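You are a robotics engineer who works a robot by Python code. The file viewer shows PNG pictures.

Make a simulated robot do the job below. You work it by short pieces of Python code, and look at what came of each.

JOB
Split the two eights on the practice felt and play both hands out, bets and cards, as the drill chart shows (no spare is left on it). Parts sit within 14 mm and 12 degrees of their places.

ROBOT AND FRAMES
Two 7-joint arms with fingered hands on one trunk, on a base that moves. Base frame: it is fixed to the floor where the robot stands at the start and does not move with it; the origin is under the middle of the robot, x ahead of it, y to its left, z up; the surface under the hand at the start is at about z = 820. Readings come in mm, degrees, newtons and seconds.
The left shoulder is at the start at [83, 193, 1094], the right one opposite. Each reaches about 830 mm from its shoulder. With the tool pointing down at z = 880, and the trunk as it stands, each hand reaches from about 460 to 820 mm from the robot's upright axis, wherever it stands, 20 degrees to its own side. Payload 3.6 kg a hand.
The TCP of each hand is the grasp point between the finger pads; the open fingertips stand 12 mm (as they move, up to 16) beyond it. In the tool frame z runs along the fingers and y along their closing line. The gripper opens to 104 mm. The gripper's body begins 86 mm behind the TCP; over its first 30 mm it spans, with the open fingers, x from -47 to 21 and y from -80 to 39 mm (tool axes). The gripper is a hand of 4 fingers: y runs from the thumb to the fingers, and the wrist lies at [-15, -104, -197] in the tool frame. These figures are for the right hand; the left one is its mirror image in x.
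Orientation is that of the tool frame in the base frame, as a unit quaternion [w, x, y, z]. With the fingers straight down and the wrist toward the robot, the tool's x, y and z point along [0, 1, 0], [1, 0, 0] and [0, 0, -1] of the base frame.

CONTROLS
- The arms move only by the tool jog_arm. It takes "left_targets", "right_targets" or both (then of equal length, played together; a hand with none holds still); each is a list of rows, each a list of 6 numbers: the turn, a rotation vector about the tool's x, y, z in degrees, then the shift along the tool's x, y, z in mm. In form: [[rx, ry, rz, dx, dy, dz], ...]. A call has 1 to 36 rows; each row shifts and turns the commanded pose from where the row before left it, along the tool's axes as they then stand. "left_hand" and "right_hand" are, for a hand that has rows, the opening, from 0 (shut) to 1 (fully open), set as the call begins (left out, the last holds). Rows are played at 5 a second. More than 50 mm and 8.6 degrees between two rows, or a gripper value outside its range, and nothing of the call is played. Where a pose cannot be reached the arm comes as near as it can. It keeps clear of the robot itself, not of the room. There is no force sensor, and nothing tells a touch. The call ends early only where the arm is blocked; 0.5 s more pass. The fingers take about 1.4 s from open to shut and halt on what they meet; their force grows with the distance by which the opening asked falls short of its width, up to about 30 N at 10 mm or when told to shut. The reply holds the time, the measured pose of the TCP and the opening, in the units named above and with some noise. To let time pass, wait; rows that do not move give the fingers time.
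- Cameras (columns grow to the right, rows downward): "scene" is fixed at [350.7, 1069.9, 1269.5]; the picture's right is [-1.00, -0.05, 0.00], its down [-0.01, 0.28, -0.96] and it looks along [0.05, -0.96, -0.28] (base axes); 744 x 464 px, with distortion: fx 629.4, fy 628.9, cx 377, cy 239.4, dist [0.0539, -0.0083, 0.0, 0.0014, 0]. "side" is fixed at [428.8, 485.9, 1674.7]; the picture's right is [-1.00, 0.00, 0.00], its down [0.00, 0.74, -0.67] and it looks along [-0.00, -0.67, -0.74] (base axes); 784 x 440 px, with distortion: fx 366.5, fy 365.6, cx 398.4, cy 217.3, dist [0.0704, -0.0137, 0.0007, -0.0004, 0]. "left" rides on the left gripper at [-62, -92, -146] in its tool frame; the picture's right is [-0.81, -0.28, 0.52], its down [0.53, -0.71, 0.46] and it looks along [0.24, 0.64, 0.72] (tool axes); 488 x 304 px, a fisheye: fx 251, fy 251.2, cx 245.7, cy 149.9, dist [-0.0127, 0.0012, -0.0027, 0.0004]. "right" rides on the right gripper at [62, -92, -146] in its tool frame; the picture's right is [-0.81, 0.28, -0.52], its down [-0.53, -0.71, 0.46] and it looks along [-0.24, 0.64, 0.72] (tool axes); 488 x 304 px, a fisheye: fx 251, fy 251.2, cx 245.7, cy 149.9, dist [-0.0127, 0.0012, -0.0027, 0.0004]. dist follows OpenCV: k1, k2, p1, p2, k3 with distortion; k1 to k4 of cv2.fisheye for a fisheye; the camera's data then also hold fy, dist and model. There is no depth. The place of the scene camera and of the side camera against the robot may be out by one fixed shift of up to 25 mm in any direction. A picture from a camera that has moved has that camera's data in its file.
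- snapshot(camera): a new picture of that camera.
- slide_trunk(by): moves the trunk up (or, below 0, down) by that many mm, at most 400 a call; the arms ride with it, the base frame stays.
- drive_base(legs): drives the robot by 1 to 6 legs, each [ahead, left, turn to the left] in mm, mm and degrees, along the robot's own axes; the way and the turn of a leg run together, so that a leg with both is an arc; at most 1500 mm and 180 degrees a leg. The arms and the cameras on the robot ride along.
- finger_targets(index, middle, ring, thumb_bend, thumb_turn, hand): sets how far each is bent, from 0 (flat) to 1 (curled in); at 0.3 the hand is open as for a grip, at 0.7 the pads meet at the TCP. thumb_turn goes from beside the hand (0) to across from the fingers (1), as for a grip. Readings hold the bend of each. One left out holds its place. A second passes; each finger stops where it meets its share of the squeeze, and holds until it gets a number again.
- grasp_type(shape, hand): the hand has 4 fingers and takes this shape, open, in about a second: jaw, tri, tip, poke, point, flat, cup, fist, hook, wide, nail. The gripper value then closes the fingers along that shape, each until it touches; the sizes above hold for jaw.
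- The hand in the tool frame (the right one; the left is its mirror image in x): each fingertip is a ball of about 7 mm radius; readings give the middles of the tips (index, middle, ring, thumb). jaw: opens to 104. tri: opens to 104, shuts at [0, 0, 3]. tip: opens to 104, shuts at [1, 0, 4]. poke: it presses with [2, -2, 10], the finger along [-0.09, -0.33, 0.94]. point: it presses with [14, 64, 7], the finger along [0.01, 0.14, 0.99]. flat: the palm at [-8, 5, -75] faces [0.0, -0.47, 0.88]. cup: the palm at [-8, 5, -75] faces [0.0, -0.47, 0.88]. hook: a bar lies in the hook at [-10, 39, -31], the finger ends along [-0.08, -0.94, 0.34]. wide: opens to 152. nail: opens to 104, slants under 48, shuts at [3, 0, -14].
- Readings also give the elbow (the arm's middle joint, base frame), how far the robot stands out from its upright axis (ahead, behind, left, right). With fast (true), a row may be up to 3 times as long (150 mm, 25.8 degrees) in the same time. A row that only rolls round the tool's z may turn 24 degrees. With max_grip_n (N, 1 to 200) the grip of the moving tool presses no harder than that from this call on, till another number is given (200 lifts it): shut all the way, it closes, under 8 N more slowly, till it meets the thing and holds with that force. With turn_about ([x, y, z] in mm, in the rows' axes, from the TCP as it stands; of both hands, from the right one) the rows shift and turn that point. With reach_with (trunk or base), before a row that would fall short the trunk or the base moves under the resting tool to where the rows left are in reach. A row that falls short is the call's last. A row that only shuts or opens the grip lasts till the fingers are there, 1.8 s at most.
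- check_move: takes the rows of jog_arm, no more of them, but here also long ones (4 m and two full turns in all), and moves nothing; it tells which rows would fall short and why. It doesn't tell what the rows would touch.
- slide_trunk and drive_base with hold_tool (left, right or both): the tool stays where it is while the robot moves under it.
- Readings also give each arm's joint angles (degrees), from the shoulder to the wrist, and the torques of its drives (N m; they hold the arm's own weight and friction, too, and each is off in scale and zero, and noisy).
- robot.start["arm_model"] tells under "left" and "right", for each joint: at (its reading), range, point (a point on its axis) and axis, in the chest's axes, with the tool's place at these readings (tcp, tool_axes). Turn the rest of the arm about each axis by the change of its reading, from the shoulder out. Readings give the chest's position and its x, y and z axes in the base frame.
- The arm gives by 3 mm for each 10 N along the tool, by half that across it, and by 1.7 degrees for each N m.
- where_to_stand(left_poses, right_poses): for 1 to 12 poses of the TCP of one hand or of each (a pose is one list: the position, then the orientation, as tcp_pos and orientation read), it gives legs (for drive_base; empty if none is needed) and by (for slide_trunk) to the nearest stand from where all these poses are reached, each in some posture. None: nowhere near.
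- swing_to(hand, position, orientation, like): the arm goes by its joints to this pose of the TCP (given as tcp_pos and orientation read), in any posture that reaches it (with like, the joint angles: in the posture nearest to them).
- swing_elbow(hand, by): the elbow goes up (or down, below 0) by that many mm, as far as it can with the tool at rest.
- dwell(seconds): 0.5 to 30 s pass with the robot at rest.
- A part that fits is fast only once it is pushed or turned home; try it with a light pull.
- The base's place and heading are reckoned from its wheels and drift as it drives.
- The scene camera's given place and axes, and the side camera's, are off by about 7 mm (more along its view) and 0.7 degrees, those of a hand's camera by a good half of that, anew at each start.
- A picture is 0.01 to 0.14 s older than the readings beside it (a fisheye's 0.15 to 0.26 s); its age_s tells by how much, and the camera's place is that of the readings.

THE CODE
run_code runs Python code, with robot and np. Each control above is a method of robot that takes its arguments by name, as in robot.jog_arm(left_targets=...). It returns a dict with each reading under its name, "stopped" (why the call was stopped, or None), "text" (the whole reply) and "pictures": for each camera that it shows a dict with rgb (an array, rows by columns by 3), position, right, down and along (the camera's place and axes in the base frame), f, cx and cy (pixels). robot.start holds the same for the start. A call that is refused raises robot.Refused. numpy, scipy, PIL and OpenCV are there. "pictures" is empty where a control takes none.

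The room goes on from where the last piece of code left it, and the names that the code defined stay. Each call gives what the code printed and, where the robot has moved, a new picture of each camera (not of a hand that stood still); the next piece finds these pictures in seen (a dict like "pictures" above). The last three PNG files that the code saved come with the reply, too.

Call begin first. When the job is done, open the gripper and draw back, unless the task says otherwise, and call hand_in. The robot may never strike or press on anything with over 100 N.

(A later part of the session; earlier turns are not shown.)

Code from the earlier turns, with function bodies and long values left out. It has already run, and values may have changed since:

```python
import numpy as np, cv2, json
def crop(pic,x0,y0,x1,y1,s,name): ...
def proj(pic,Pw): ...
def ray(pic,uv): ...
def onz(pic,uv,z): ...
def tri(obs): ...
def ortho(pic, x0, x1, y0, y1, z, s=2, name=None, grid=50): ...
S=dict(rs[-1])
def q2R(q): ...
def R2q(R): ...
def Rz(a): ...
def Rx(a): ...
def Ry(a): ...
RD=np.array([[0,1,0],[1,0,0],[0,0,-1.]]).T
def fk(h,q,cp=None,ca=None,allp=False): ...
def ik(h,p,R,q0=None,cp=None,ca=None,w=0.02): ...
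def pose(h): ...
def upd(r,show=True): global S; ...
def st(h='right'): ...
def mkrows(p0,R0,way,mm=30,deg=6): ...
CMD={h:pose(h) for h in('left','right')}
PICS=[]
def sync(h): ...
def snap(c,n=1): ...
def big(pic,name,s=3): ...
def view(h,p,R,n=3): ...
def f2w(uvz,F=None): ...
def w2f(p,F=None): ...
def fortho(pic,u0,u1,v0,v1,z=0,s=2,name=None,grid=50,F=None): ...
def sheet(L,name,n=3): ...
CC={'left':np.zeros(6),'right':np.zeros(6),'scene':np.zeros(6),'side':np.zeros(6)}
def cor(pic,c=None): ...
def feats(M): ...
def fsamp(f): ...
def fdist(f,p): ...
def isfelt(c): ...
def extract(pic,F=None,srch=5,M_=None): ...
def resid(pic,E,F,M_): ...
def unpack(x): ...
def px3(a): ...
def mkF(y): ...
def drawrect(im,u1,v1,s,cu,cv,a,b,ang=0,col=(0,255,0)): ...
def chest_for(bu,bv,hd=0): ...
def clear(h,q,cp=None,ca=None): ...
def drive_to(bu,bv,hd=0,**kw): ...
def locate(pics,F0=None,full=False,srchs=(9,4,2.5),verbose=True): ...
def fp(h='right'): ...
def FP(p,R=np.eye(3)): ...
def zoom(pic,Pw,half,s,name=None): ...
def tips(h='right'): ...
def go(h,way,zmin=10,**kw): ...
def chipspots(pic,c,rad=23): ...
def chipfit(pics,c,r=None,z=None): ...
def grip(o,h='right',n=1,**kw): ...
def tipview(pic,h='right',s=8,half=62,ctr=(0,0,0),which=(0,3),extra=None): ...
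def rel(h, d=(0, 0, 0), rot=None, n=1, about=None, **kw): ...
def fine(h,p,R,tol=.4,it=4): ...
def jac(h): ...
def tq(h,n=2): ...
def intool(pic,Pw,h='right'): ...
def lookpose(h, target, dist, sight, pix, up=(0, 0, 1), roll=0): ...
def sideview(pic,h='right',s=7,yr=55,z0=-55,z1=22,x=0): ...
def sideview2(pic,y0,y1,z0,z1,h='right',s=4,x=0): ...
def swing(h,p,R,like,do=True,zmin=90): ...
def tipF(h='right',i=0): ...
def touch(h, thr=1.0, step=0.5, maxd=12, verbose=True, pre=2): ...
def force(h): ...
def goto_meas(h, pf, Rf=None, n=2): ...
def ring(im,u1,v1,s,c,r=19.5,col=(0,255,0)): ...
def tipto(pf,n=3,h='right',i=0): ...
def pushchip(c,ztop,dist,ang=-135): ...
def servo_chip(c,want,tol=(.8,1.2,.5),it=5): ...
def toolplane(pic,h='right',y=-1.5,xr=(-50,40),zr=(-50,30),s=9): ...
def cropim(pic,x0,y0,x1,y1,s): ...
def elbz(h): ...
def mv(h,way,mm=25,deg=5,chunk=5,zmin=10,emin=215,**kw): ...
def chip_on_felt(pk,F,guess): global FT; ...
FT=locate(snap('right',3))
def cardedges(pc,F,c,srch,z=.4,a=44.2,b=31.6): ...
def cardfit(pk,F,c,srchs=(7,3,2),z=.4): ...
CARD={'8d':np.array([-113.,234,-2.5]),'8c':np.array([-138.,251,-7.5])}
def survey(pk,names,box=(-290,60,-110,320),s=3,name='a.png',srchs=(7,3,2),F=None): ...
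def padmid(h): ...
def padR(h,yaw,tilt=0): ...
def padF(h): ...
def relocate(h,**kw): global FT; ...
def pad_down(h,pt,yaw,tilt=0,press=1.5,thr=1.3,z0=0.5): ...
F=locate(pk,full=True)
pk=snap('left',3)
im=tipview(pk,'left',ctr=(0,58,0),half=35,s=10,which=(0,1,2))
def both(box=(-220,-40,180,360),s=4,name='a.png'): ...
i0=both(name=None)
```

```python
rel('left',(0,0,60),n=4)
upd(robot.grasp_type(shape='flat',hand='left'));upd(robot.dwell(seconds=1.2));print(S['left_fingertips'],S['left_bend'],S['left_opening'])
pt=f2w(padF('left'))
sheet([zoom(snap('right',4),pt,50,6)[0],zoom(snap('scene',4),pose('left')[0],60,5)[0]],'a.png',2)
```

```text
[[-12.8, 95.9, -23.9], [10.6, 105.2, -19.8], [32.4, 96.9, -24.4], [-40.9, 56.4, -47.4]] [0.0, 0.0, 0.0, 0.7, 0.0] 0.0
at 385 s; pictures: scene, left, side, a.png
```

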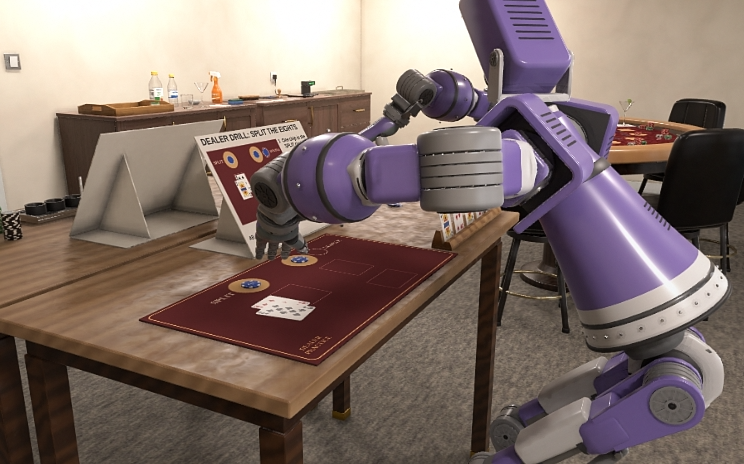

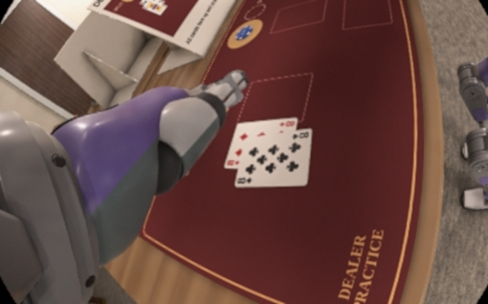

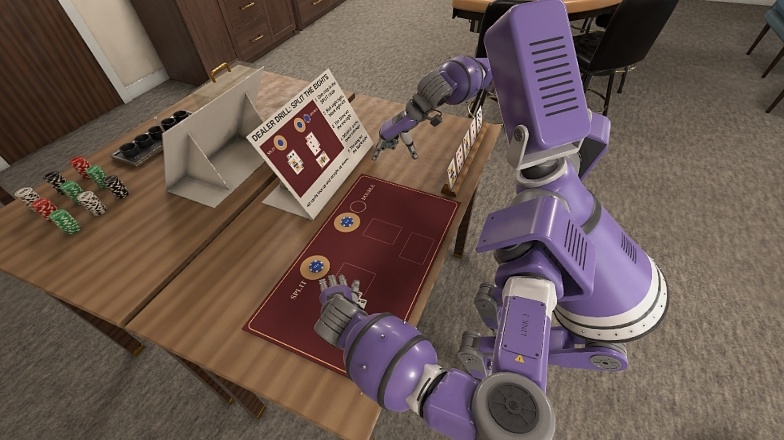

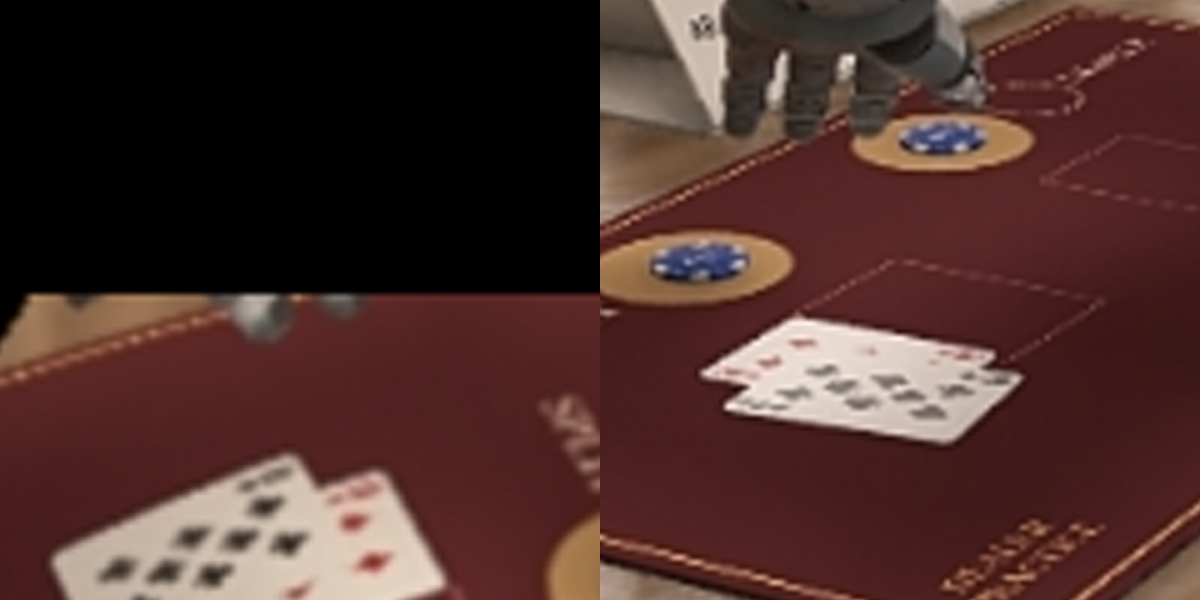

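```python
c=CC['left'].copy();pc_=snap('left');Acam=np.array([pc_['right'],pc_['down'],pc_['along']]);CC['left'][:3]+=Acam@(-3.5*pose('left')[1][:,2]);print(CC['left'].round(2))
def padR(h,yaw,tilt=0):
    t=np.array(S[h+'_fingertips']);d=t[1]-t[0];R0=Rz(yaw)@Ry(tilt)@RD
    al=np.linspace(-25,25,501);k=np.argmin([abs((R0@Ry(a)@d)[2]) for a in al])
    return FT['R']@R0@Ry(al[k])
pad_down('left',(-137,250),-55,press=2.0,thr=1.0)
i0=both(name=None)
for i in range(2):
    rel('left',(0,10,0),n=4);upd(robot.dwell(seconds=.5));print('F',force('left'),tips('left')[:3].round(1).tolist(),S['left_fingertips'][:2],S['left_bend'])
sheet(i0+both(name=None),'a.png',2)
```

```text
[-1.5  -0.62  0.02  0.34  0.25  0.  ]
left err [-1.1  0.7 -0.6] [-0.   0.3  0. ] q [76.4, 105.7, -64.3, 117.5, 120.4, -36.2, -62.5] elb [-531.  448.  324.]
locate: shift [-1.51 -1.73  2.89 -0.09  0.    0.  ] n [80] med 0.09
locate: shift [ 0.22  1.33 -0.3  -0.07  0.    0.  ] n [70] med 0.09
tips [[-149.3, 246.5, 12.1], [-124.5, 252.6, 11.9], [-112.4, 271.4, 20.0], [-197.8, 260.5, 30.7]]
[(-11.5, -10.7, 0.1), (-12.0, -10.7, 0.1), (-12.5, -11.0, 0.4), (-13.0, -13.0, -0.2), (-13.5, -14.6, -0.3), (-14.0, -14.5, -0.4), (-14.5, -14.9, 0.5), (-15.0, -15.0, -0.9), (-15.5, -15.4, 0.2), (-16.0, -15.3, 1.7)]
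F 3.7 tips [[-148.7, 244.6, 5.4], [-125.1, 249.8, 5.2], [-113.4, 268.9, 13.2], [-198.9, 258.2, 23.2]] [[-11.2, 96.3, -23.9], [10.7, 105.7, -19.9]] [0.0, 0.0, 0.0, 0.7, 0.0]
F 2.8 [[-149.3, 256.5, 5.9], [-126.6, 261.3, 5.3], [-114.2, 280.3, 13.0]] [[-10.5, 96.1, -24.5], [10.4, 105.2, -20.3]] [0.0, 0.0, 0.0, 0.7, 0.0]
F 2.0 [[-150.1, 264.3, 8.9], [-124.1, 270.0, 5.6], [-113.2, 288.5, 15.5]] [[-12.2, 95.5, -25.5], [11.5, 105.7, -17.9]] [0.01, 0.0, 0.0, 0.7, 0.0]
at 401 s; pictures: scene, left, side, a.png
```

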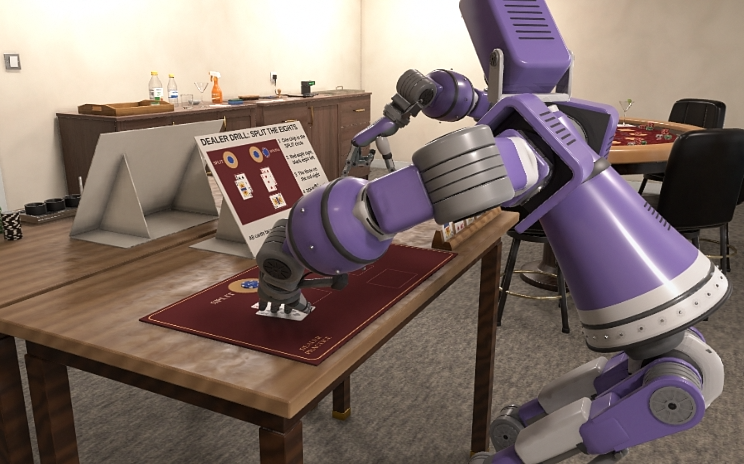

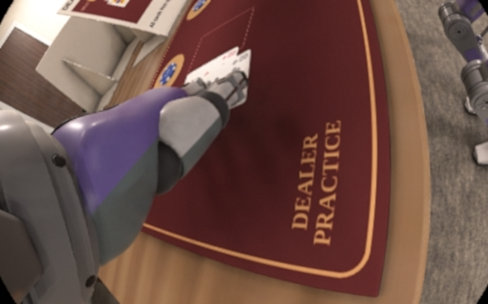

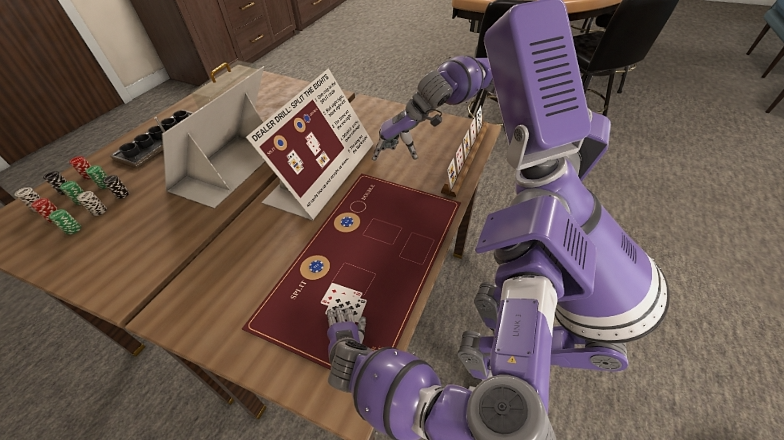

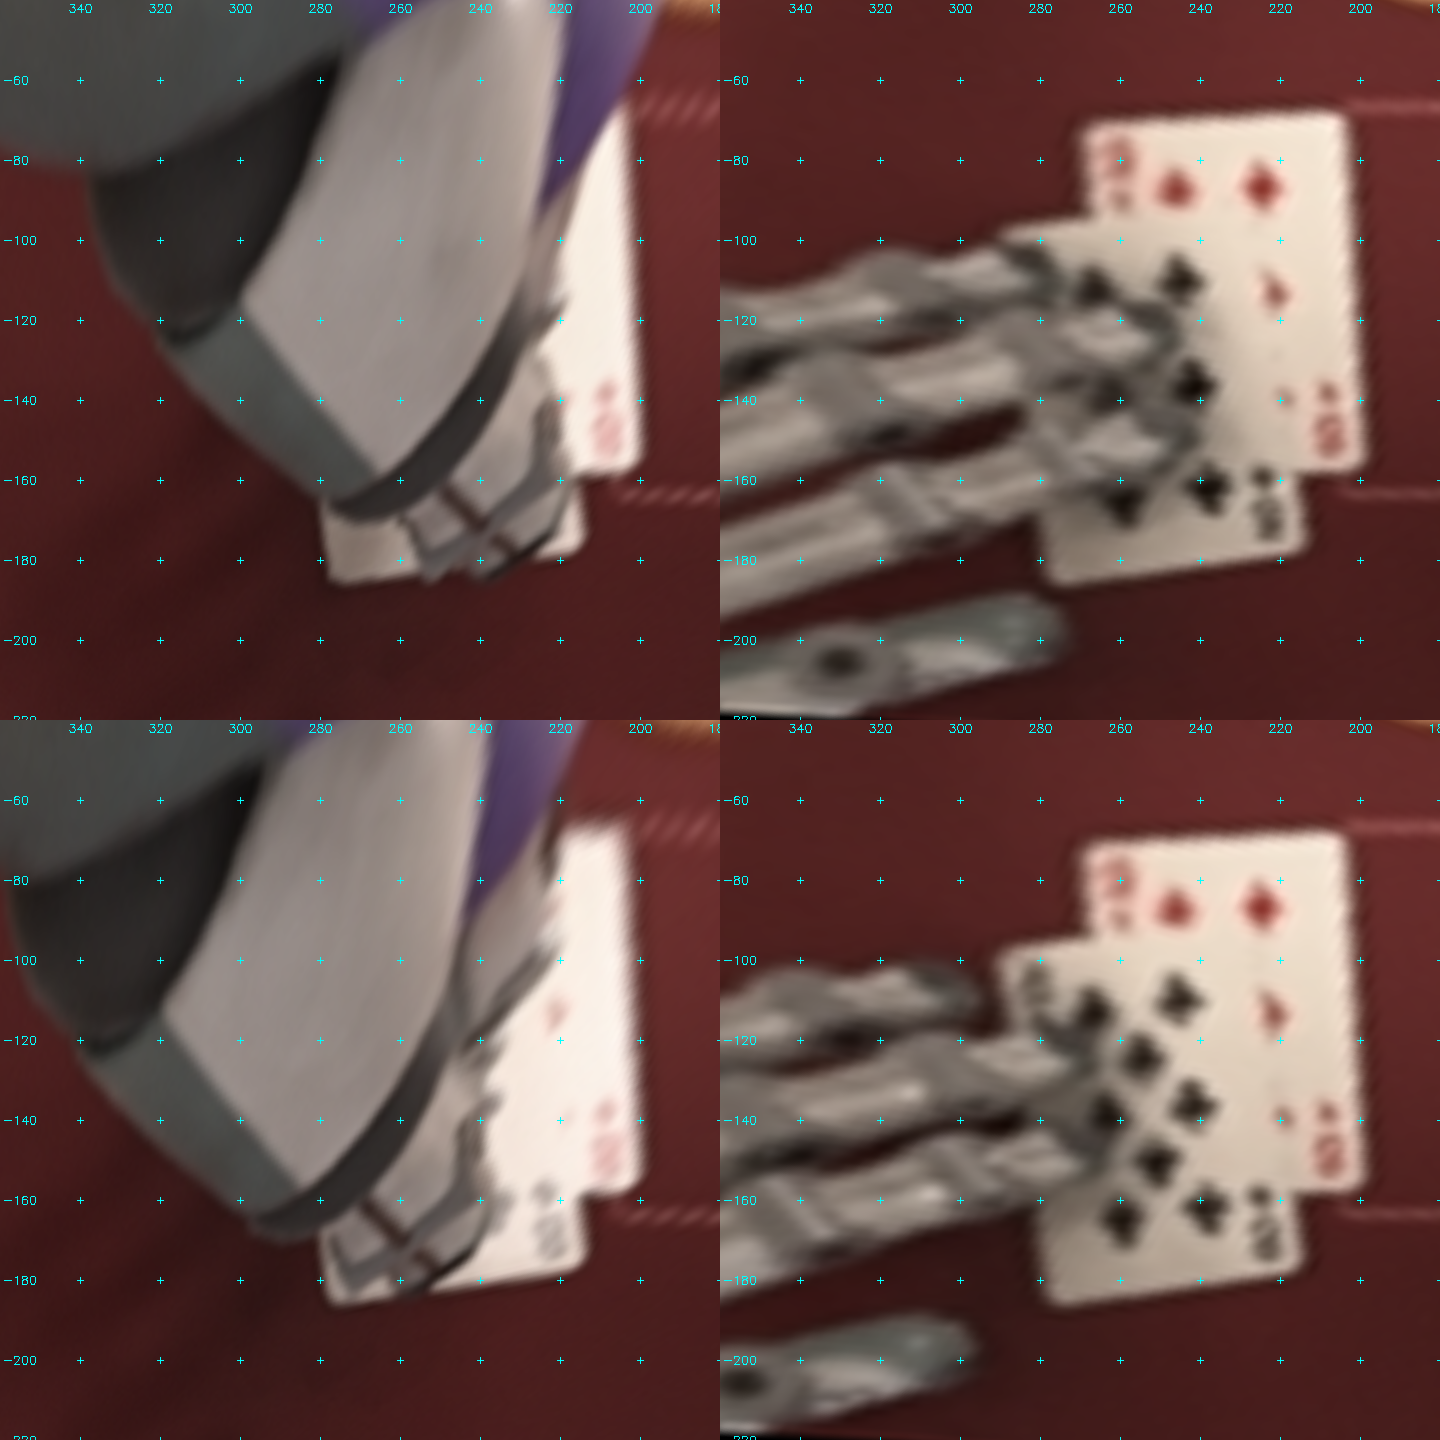

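```python
rel('left',(0,0,15),n=2);rel('left',(0,35,35),n=3);upd(robot.dwell(seconds=.7))
pk=snap('left',4);survey(pk,['8d','8c'],box=(-220,-40,180,360),s=5);
```

```text
locate: shift [-1.32 -1.63 -0.1   0.04  0.    0.13] n [74] med 0.11
8d [-114.5  234.2    3.2] [5, 6, 0, 40] off target [  0.5 244.2   3.2]
8c [-137.6  251.9    8. ] [0, 28, 35, 7] off target [-22.6  81.9   8. ]
at 403 s; pictures: scene, left, side, a.png
```

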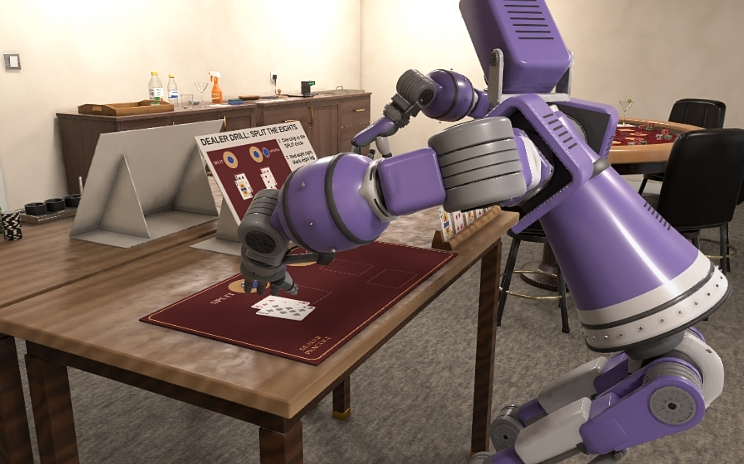

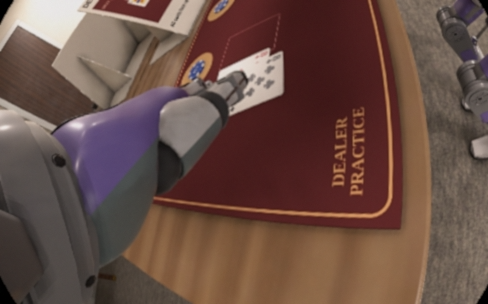

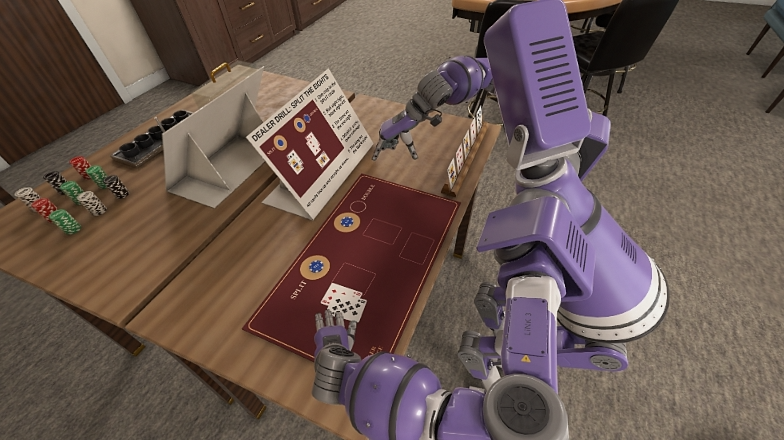

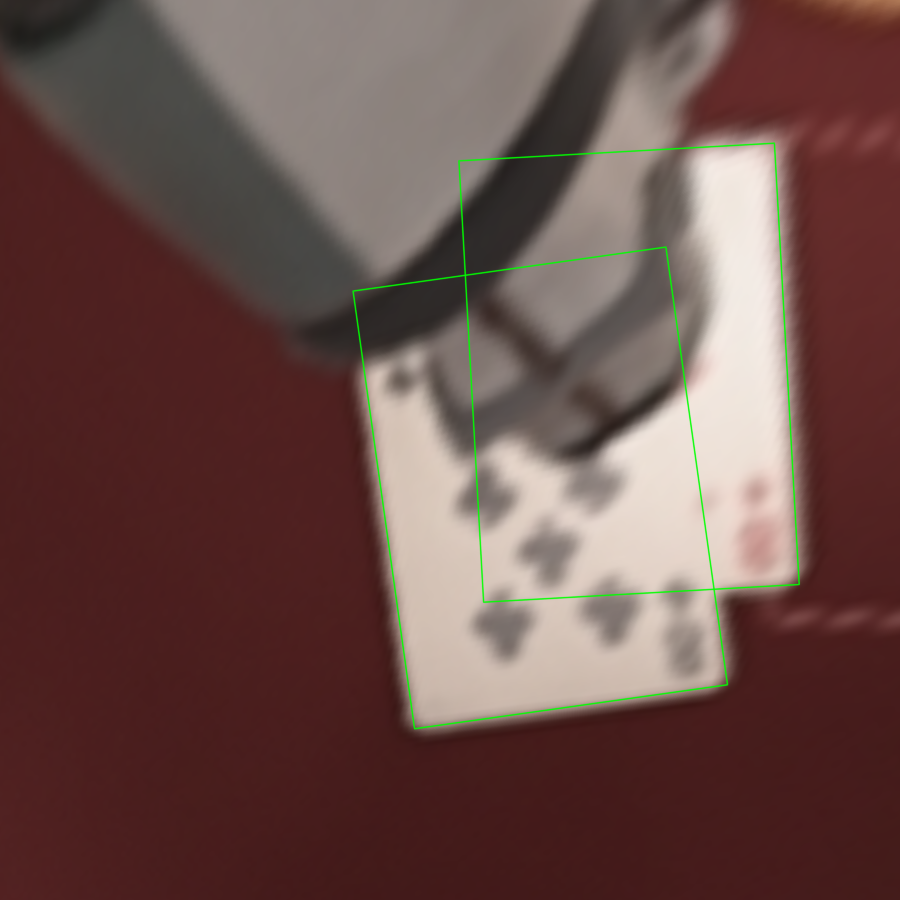

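```python
def rview(names=('8d','8c'),srchs=(7,3,2)):
    pk=snap('right',3);F=locate(pk,full=True,verbose=False);out={}
    for k in names:
        c,n=cardfit(pk,F,CARD[k],srchs);CARD[k]=c;out[k]=(c.round(1).tolist(),n)
    return out
pad_down('left',(-137,246),-55,press=5.0,thr=1.2)
print(rview())
for i in range(3):
    rel('left',(0,5,0),n=5);upd(robot.dwell(seconds=.5));print('F',force('left'),tips('left')[:2].round(1).tolist(),S['left_fingertips'][:2],S['left_joint torques'],rview())
both();
```

```text
left err [ 1.1  0.  -2.1] [-0.   0.1  0.1] q [73.7, 107.9, -63.4, 121.7, 115.4, -29.3, -60.3] elb [-533.  446.  331.]
locate: shift [ 1.1   0.73 -1.29 -0.01 -0.    0.  ] n [71] med 0.1
locate: shift [-0.63  0.43  1.08  0.08  0.    0.  ] n [66] med 0.08
tips [[-149.3, 242.1, 13.3], [-123.0, 247.3, 13.2], [-113.0, 265.9, 23.7], [-199.1, 255.0, 27.0]]
[(-9.3, -9.5, 0.3), (-9.8, -10.0, -0.6), (-10.3, -10.8, 0.8), (-10.8, -12.2, -0.0), (-11.3, -12.1, 0.4), (-11.8, -12.5, -0.1), (-12.3, -13.4, 0.3), (-12.8, -12.9, -0.9), (-13.3, -12.8, -0.6), (-13.8, -14.2, -0.0), (-14.3, -14.9, 0.8), (-14.8, -14.9, -0.6), (-15.3, -14.9, -0.2), (-15.8, -15.1, 0.4), (-16.3, -14.3, 0.8), (-16.8, -15.7, 1.7)]
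F 6.5 tips [[-147.6, 241.1, 6.4], [-124.1, 247.0, 7.0], [-113.2, 265.3, 16.5], [-199.3, 254.3, 19.0]] [[-10.8, 96.7, -25.5], [11.2, 105.4, -20.1]] [0.0, 0.0, 0.0, 0.7, 0.0]
{'8d': ([-114.3, 233.6, 3.2], [28, 6, 8, 40]), '8c': ([-137.5, 251.4, 7.7], [12, 27, 6, 7])}
F 7.5 [[-149.2, 243.9, 3.8], [-123.6, 249.2, 4.7]] [[-12.3, 96.1, -24.8], [11.1, 106.5, -19.2]] [1.16, 9.57, 4.85, -0.82, -0.27, -0.13, 0.01] {'8d': ([-114.3, 233.7, 3.2], [28, 6, 8, 40]), '8c': ([-137.6, 251.8, 7.9], [12, 28, 8, 7])}
F 4.9 [[-147.0, 249.6, 4.4], [-123.3, 254.5, 5.7]] [[-11.9, 96.5, -23.9], [9.9, 106.0, -19.2]] [2.18, 10.07, 5.51, -1.09, -0.1, 0.11, 0.03] {'8d': ([-114.3, 233.7, 3.2], [28, 6, 8, 40]), '8c': ([-137.6, 251.7, 7.9], [12, 28, 6, 7])}
F 6.1 [[-147.3, 255.0, 3.5], [-123.4, 261.0, 5.0]] [[-11.7, 96.8, -24.8], [10.9, 105.5, -20.1]] [1.03, 9.66, 5.87, -1.01, -0.18, 0.05, 0.06] {'8d': ([-114.4, 233.8, 3.2], [28, 6, 8, 40]), '8c': ([-137.6, 251.8, 7.7], [12, 28, 5, 7])}
at 429 s; pictures: scene, left, side, a.png
```

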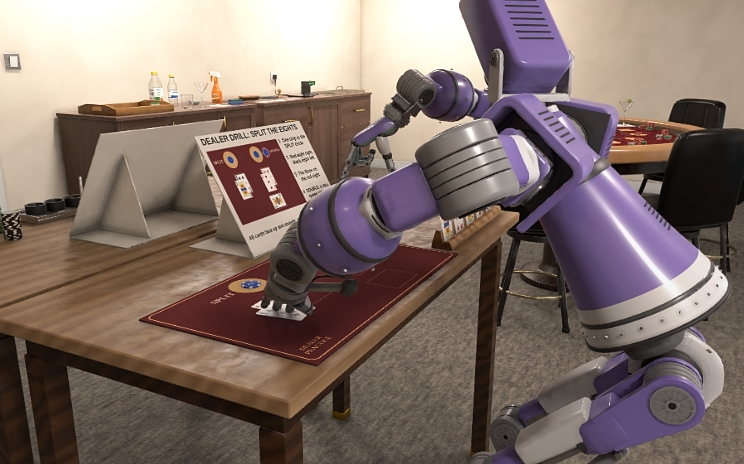

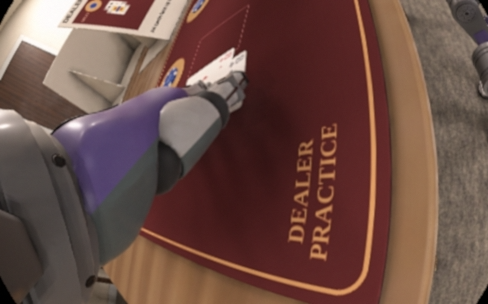

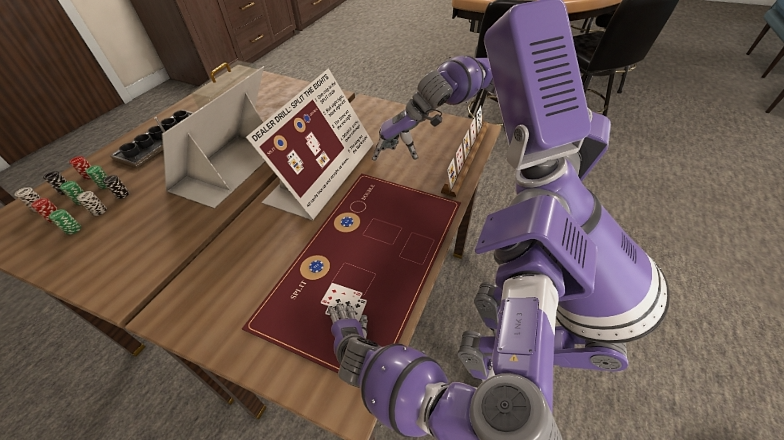

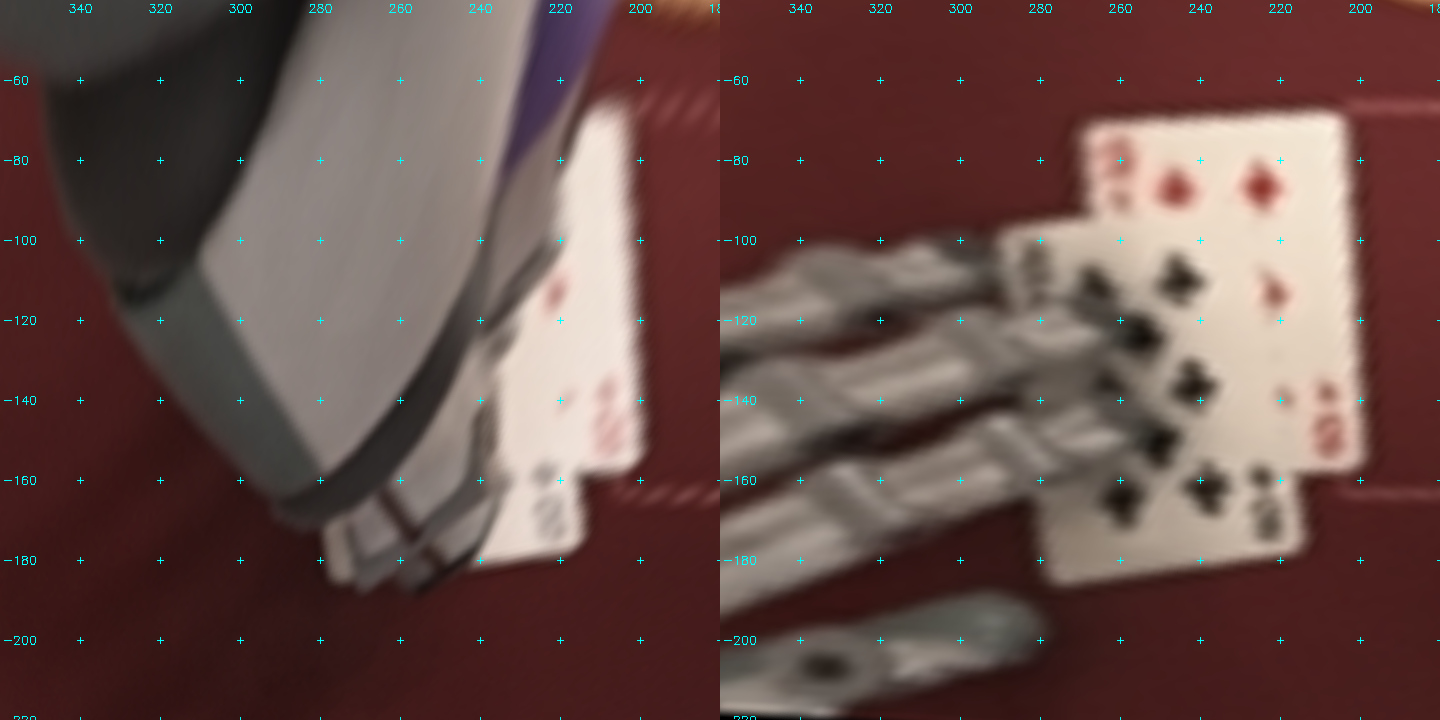

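```python
zc=w2f(CMD['left'][0])[2];print(zc)
rel('left',(0,0,10),n=2);rel('left',(0,-17,0),n=3)
rel('left',(0,0,-1.5))
for i in range(8):
    rel('left',(0,0,-.6));rel('left',(0,8,0),n=4);upd(robot.dwell(seconds=.5));o=rview()
    print(w2f(CMD['left'][0])[2].round(1),'F',force('left'),tips('left')[:2,2].round(1),o['8c'][0],o['8d'][0])
    if abs(o['8c'][0][1]-251.8)>2.5: break
    rel('left',(0,0,4));rel('left',(0,-8,0),n=2);rel('left',(0,0,-4),n=2)
```

```text
-21.822716475999755
-13.9 F 0.7 [7.  8.8] [-137.5, 251.8, 7.8] [-114.3, 233.7, 3.2]
-14.5 F 0.6 [5.9 7.7] [-137.5, 251.8, 7.7] [-114.3, 233.7, 3.2]
-15.1 F 0.4 [9.  9.4] [-137.5, 252.0, 8.0] [-114.3, 233.7, 3.2]
-15.7 F 1.2 [6.8 7.2] [-137.4, 251.7, 7.9] [-114.3, 233.7, 3.2]
-16.3 F 1.7 [5.9 7.8] [-137.3, 251.6, 8.0] [-114.3, 233.7, 3.2]
-16.9 F 0.9 [ 8.4 10.5] [-137.4, 251.6, 7.9] [-114.3, 233.7, 3.2]
-17.5 F 1.4 [5.8 7.7] [-137.3, 251.9, 7.9] [-114.3, 233.7, 3.2]
-18.1 F 1.8 [4.5 5.8] [-137.4, 251.9, 8.0] [-114.3, 233.7, 3.2]
at 465 s; pictures: scene, left, side
```

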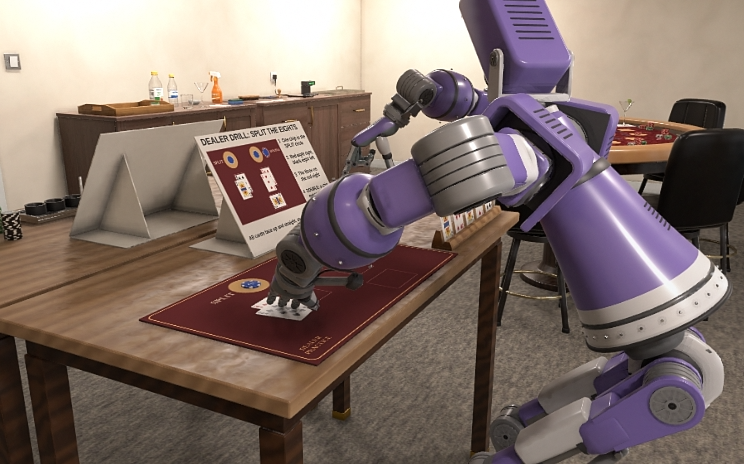

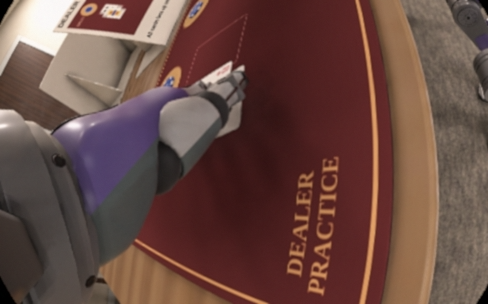

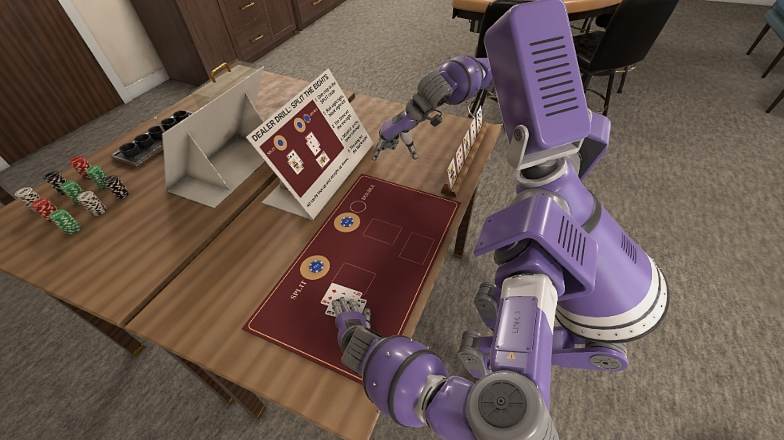

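```python
rel('left',(0,0,15),n=2)
pad_down('left',(-118,212),-62,press=2.0,thr=1.2,z0=-.5)
print(rview())
for i in range(2):
    rel('left',(0,-4,0),n=3);upd(robot.dwell(seconds=.5));print('F',force('left'),tips('left')[:2].round(1).tolist(),S['left_fingertips'][:2],rview())
both(box=(-220,-40,150,330));
```

```text
left err [ 1.9 -2.8  1.2] [ 0.1  0.3 -0. ] q [72.3, 98.9, -55.3, 117.5, 112.6, -38.9, -59.3] elb [-503.  452.  298.]
locate: shift [-1.19 -0.88 -0.15  0.05  0.    0.  ] n [76] med 0.08
locate: shift [ 1.83 -0.49  0.25  0.05  0.    0.  ] n [69] med 0.08
tips [[-130.6, 209.6, 11.5], [-105.6, 213.4, 11.4], [-92.5, 230.5, 21.1], [-179.1, 230.4, 26.7]]
[(-12.8, -10.4, 0.1), (-13.3, -12.8, -0.1), (-13.8, -13.5, -0.1), (-14.3, -12.1, 0.8), (-14.8, -14.2, 0.4), (-15.3, -15.2, 0.6), (-15.8, -15.2, -0.2), (-16.3, -15.2, 0.9), (-16.8, -15.2, 0.7), (-17.3, -15.0, 1.1), (-17.8, -15.8, 1.6)]
F 2.9 tips [[-129.5, 211.3, 6.0], [-103.5, 214.1, 6.9], [-91.0, 232.0, 15.7], [-177.8, 231.9, 20.5]] [[-12.3, 97.1, -25.2], [11.5, 106.8, -20.3]] [0.0, 0.0, 0.0, 0.7, 0.0]
{'8d': ([-114.2, 233.5, 3.1], [28, 6, 0, 40]), '8c': ([-137.4, 251.8, 8.3], [0, 19, 5, 7])}
F 3.2 [[-128.7, 208.4, 6.1], [-102.7, 210.5, 7.5]] [[-12.1, 96.5, -24.6], [11.5, 106.8, -20.3]] {'8d': ([-114.2, 233.4, 3.0], [28, 6, 0, 38]), '8c': ([-137.2, 251.6, 7.8], [0, 21, 6, 7])}
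F 3.2 [[-130.1, 203.6, 5.2], [-105.6, 205.1, 5.4]] [[-11.8, 96.8, -24.9], [10.0, 107.0, -19.8]] {'8d': ([-114.2, 233.4, 3.0], [28, 6, 0, 25]), '8c': ([-139.4, 253.1, 11.5], [0, 14, 5, 6])}
at 486 s; pictures: scene, left, side, a.png
```

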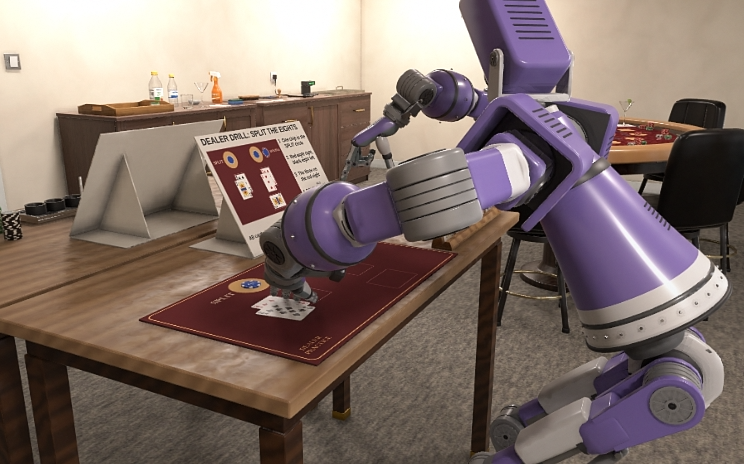

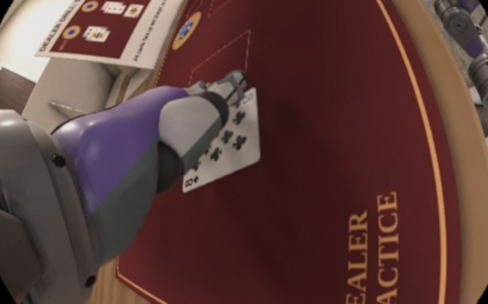

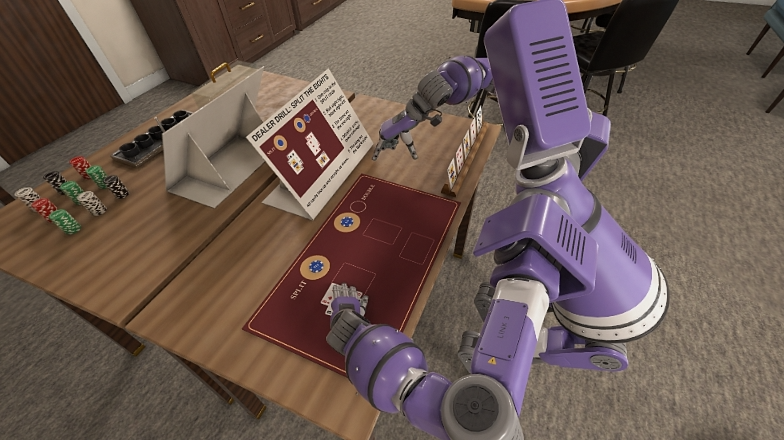

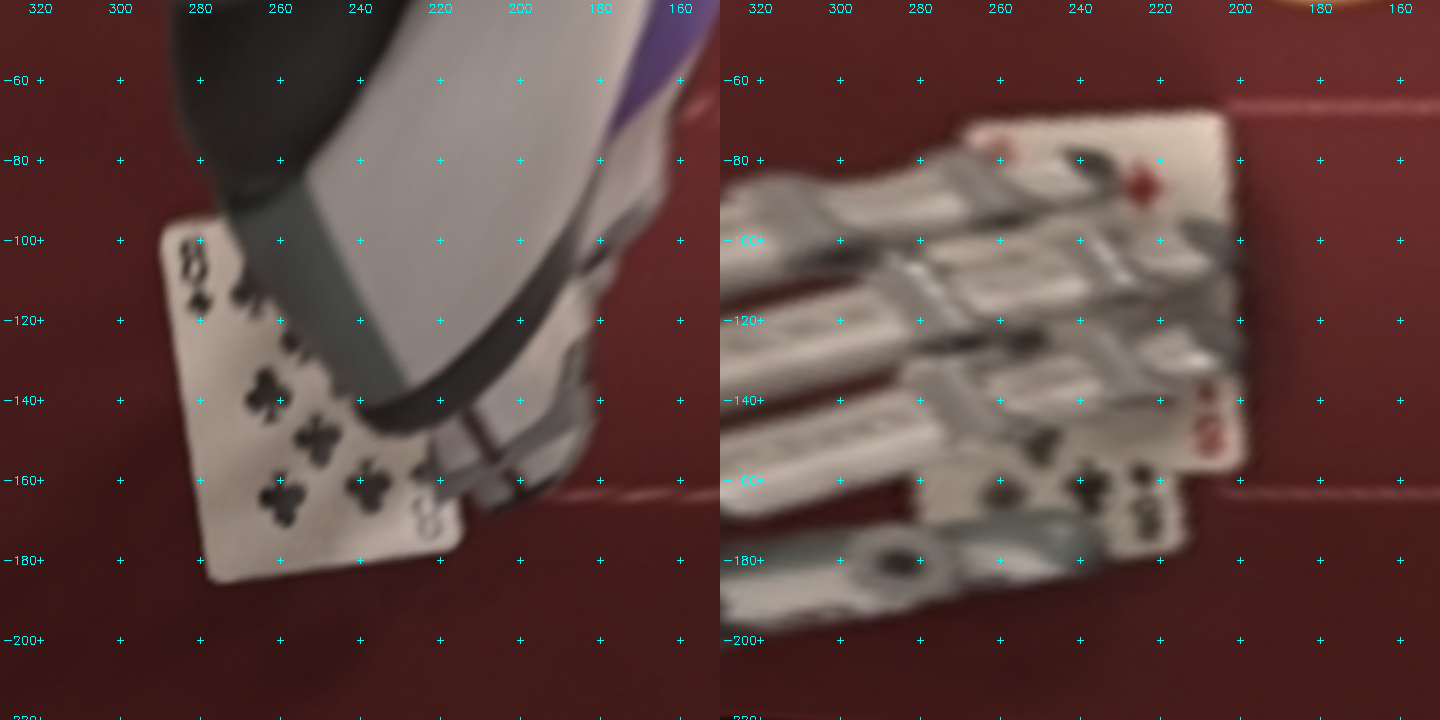

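```python
def jac6(h,pt):
    p,R,pts,ax=fk(h,S[h+'_joint angles'],allp=True);x=p+R@pt
    return np.array([np.cross(a,x-c)/1000 for a,c in zip(ax,pts)])@FT['R']
def stroke(h,d,rep=2):
    T={1:[],-1:[]}
    rel(h,-np.array(d)/2,n=3)
    for k in range(rep):
        for sgn in(1,-1):
            rel(h,sgn*np.array(d),n=5);T[sgn].append(tq(h,2))
    rel(h,np.array(d)/2,n=3)
    return np.mean(T[1],0),np.mean(T[-1],0)
rel('left',(0,0,15),n=2)
CARD['8c']=np.array([-137.4,251.8,7.9])
res={}
for nm,pt in(('card',(-135,248)),('felt',(-128,315))):
    pad_down('left',pt,-55,press=5,thr=1.2,z0=-1)
    a=stroke('left',(0,14,0));rel('left',(0,0,14),n=3);b=stroke('left',(0,14,0));J=jac6('left',padmid('left'))
    for k in(0,1):
        f,rs_,_,_=np.linalg.lstsq(J,-(a[k]-b[k]),rcond=None);print(nm,'+-'[k],f.round(1),rs_.round(2),(a[k]-b[k]).round(2))
print(rview())
```

```text
left err [2.1 0.3 1.6] [ 0.   0.  -0.1] q [73.4, 110.5, -63.5, 125.4, 109.9, -24.2, -57.6] elb [-546.  445.  340.]
locate: shift [-1.81 -0.15 -1.32 -0.1  -0.    0.  ] n [74] med 0.12
locate: shift [ 0.57 -0.66  1.   -0.01  0.    0.  ] n [69] med 0.08
tips [[-145.7, 245.8, 10.6], [-123.1, 254.3, 11.4], [-112.0, 269.2, 27.0], [-198.1, 258.7, 23.4]]
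[(-10.0, -8.5, 0.5), (-10.5, -8.9, -0.9), (-11.0, -9.6, 0.2), (-11.5, -11.2, 0.5), (-12.0, -12.0, 0.5), (-12.5, -12.2, 0.5), (-13.0, -12.2, -0.6), (-13.5, -13.3, 0.2), (-14.0, -13.0, 0.7), (-14.5, -13.7, 1.0), (-15.0, -13.4, 2.0)]
F 7.0 tips [[-145.4, 244.5, 4.5], [-121.1, 249.6, 6.2], [-111.7, 267.7, 18.9], [-197.7, 257.0, 14.4]] [[-11.0, 96.4, -25.1], [11.0, 106.1, -18.6]] [0.0, 0.0, 0.0, 0.7, 0.0]
card + [-2.  -0.1  6.6] [0.12] [-1.67 -0.69 -2.12 -0.76 -0.48 -0.73 -0.16]
card - [0.4 1.3 6. ] [0.] [-2.31 -1.05 -2.24  0.48 -0.36 -1.12 -0.22]
left err [ 0.6 -1.7  1.3] [-0.5  0.3 -0.2] q [79.9, 105.0, -66.4, 104.9, 131.0, -43.7, -78.0] elb [-530.  452.  315.]
locate: shift [-0.12  0.29  0.95  0.02  0.    0.  ] n [77] med 0.11
locate: shift [ 1.36  1.11 -0.88  0.05 -0.    0.  ] n [59] med 0.1
tips [[-141.8, 312.4, 8.6], [-116.7, 318.9, 8.6], [-105.4, 337.9, 17.0], [-191.2, 327.5, 25.4]]
[(-15.8, -14.4, 0.8), (-16.3, -16.0, 0.7), (-16.8, -16.8, 0.9), (-17.3, -16.7, 0.4), (-17.8, -16.9, 0.7), (-18.3, -17.4, 2.5)]
F 6.0 tips [[-139.7, 312.0, 4.6], [-114.4, 317.7, 4.2], [-104.1, 337.5, 12.2], [-190.0, 327.3, 19.8]] [[-12.0, 97.4, -25.3], [11.5, 107.1, -20.1]] [0.0, 0.0, 0.0, 0.7, 0.0]
felt + [-0.5 -2.6  5.8] [0.63] [-1.48  0.38 -2.72 -1.47 -0.96  0.11 -0.08]
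felt - [0.2 2.9 6.6] [0.07] [-2.65 -2.13 -2.38  1.24 -0.66 -0.9  -0.15]
{'8d': ([-114.3, 233.8, 3.2], [28, 6, 8, 40]), '8c': ([-137.3, 252.1, 8.4], [13, 28, 38, 8])}
at 563 s; pictures: scene, left, side
```

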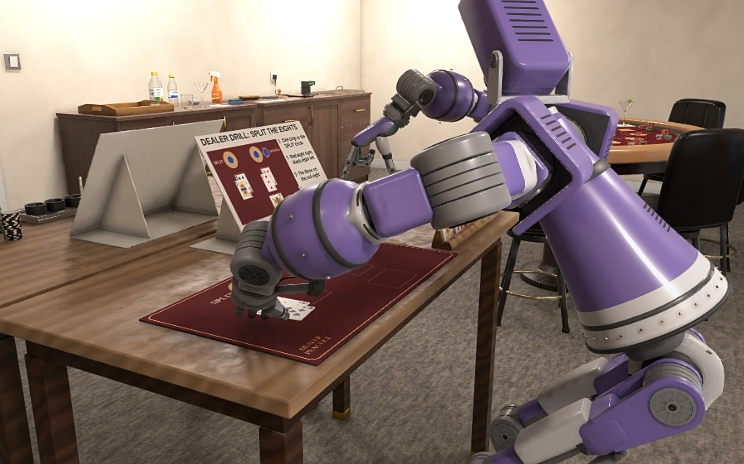

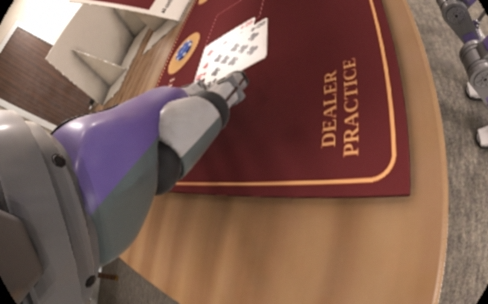

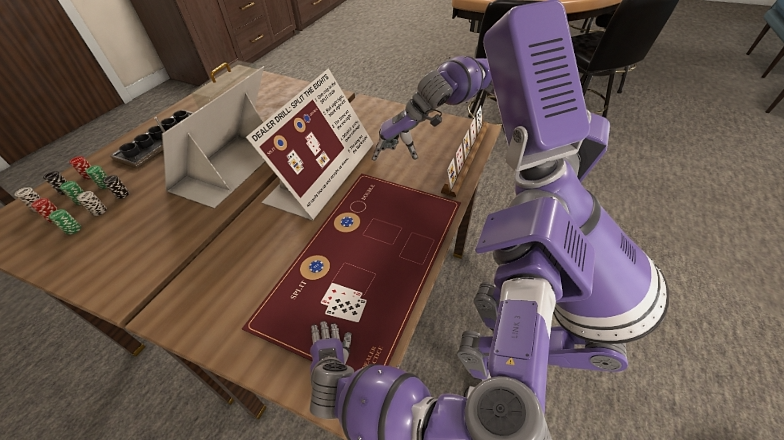

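```python
pad_down('left',(-137,243),-55,press=1.5,thr=1.2,z0=-1)
print(rview())
rel('left',(0,20,0),n=1);upd(robot.dwell(seconds=.5));print('F',force('left'),tips('left')[:2].round(1).tolist())
both();print(rview())
```

```text
left err [ 2.  -2.9  1.6] [ 0.1  0.3 -0.1] q [72.7, 107.8, -60.9, 121.6, 116.5, -31.2, -59.4] elb [-533.  447.  328.]
locate: shift [-1.42 -0.5   0.15 -0.11  0.    0.  ] n [79] med 0.12
locate: shift [ 1.93  1.22 -0.07  0.07 -0.    0.  ] n [67] med 0.08
tips [[-148.9, 239.5, 10.4], [-124.6, 243.5, 10.2], [-113.8, 262.6, 20.4], [-199.8, 251.9, 25.8]]
[(-13.1, -12.1, 0.1), (-13.6, -14.5, 0.3), (-14.1, -14.4, 0.5), (-14.6, -14.5, 0.1), (-15.1, -14.4, 0.7), (-15.6, -15.8, 1.3)]
F 1.2 tips [[-149.3, 236.5, 7.0], [-124.8, 241.9, 9.8], [-113.5, 261.5, 15.5], [-199.6, 250.9, 20.8]] [[-12.0, 96.9, -26.2], [11.2, 106.5, -23.6]] [0.0, 0.0, 0.0, 0.7, 0.0]
{'8d': ([-114.3, 233.7, 3.2], [28, 6, 8, 40]), '8c': ([-137.3, 252.1, 8.5], [8, 26, 7, 8])}
F 2.1 [[-149.1, 257.0, 7.0], [-124.7, 264.3, 7.0]]
{'8d': ([-114.3, 233.8, 3.2], [28, 6, 8, 40]), '8c': ([-137.3, 252.0, 8.1], [12, 28, 7, 7])}
at 578 s; pictures: scene, left, side, a.png
```

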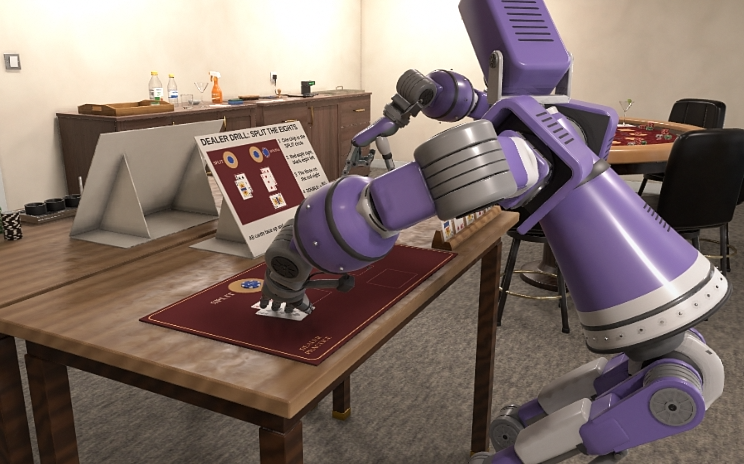

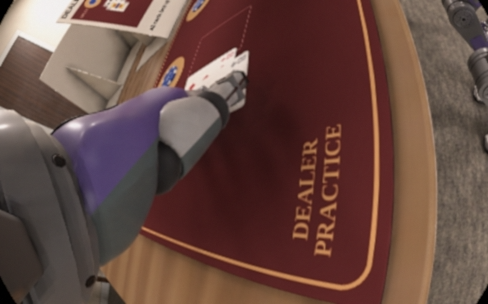

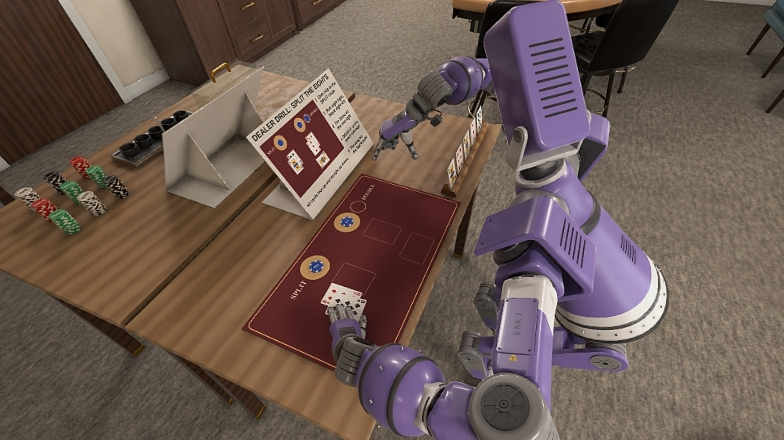

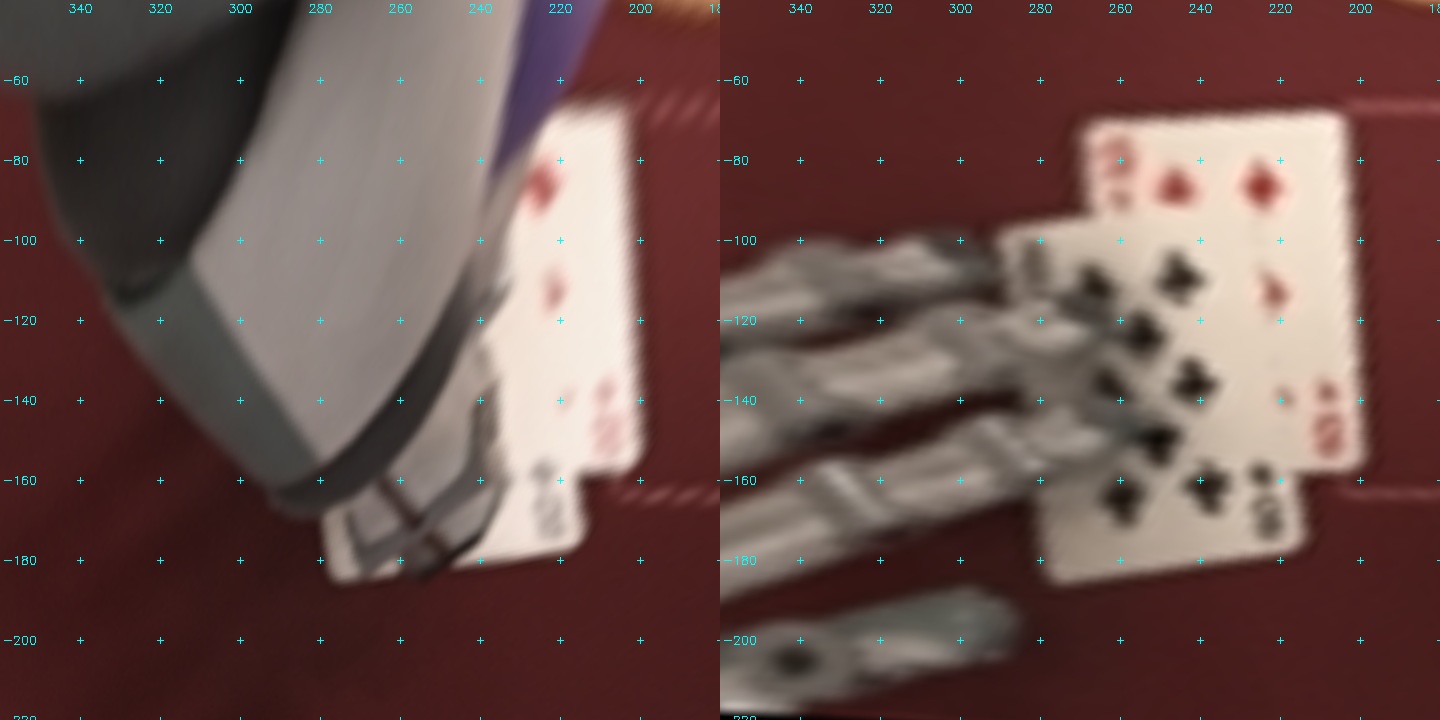

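```python
rel('left',(0,0,25),n=2)
def padR(h,yaw,tilt=0):
    t=np.array(S[h+'_fingertips']);d=t[PAIR[1]]-t[PAIR[0]];R0=Rz(yaw)@Ry(tilt)@RD
    al=np.linspace(-25,25,501);k=np.argmin([abs((R0@Ry(a)@d)[2]) for a in al])
    return FT['R']@R0@Ry(al[k])
def padmid(h): t=np.array(S[h+'_fingertips']);return (t[PAIR[0]]+t[PAIR[1]])/2
PAIR=(1,2);upd(robot.dwell(seconds=1));print(S['left_fingertips'])
R=padR('left',-55,-13);p=f2w((-135,248,7))-R@padmid('left')
for nm,pt in dict(body1=(47,-80,-86),body2=(-21,-80,-86),body3=(47,-80,-116),cam=(-62,-92,-146),thumb=S['left_fingertips'][3],wrist=(15,-104,-197),th2=(-49,20,-36)).items(): print(nm,w2f(p+R@np.array(pt)).round())
```

```text
[[-12.9, 97.5, -25.1], [10.7, 105.5, -19.4], [32.4, 96.9, -24.4], [-40.9, 56.4, -47.4]]
body1 [-216.  423.   25.]
body2 [-273.  386.   34.]
body3 [-217.  431.   54.]
cam [-314.  389.   95.]
thumb [-212.  257.   30.]
wrist [-258.  454.  131.]
th2 [-239.  278.   12.]
at 580 s; pictures: scene, left, side
```

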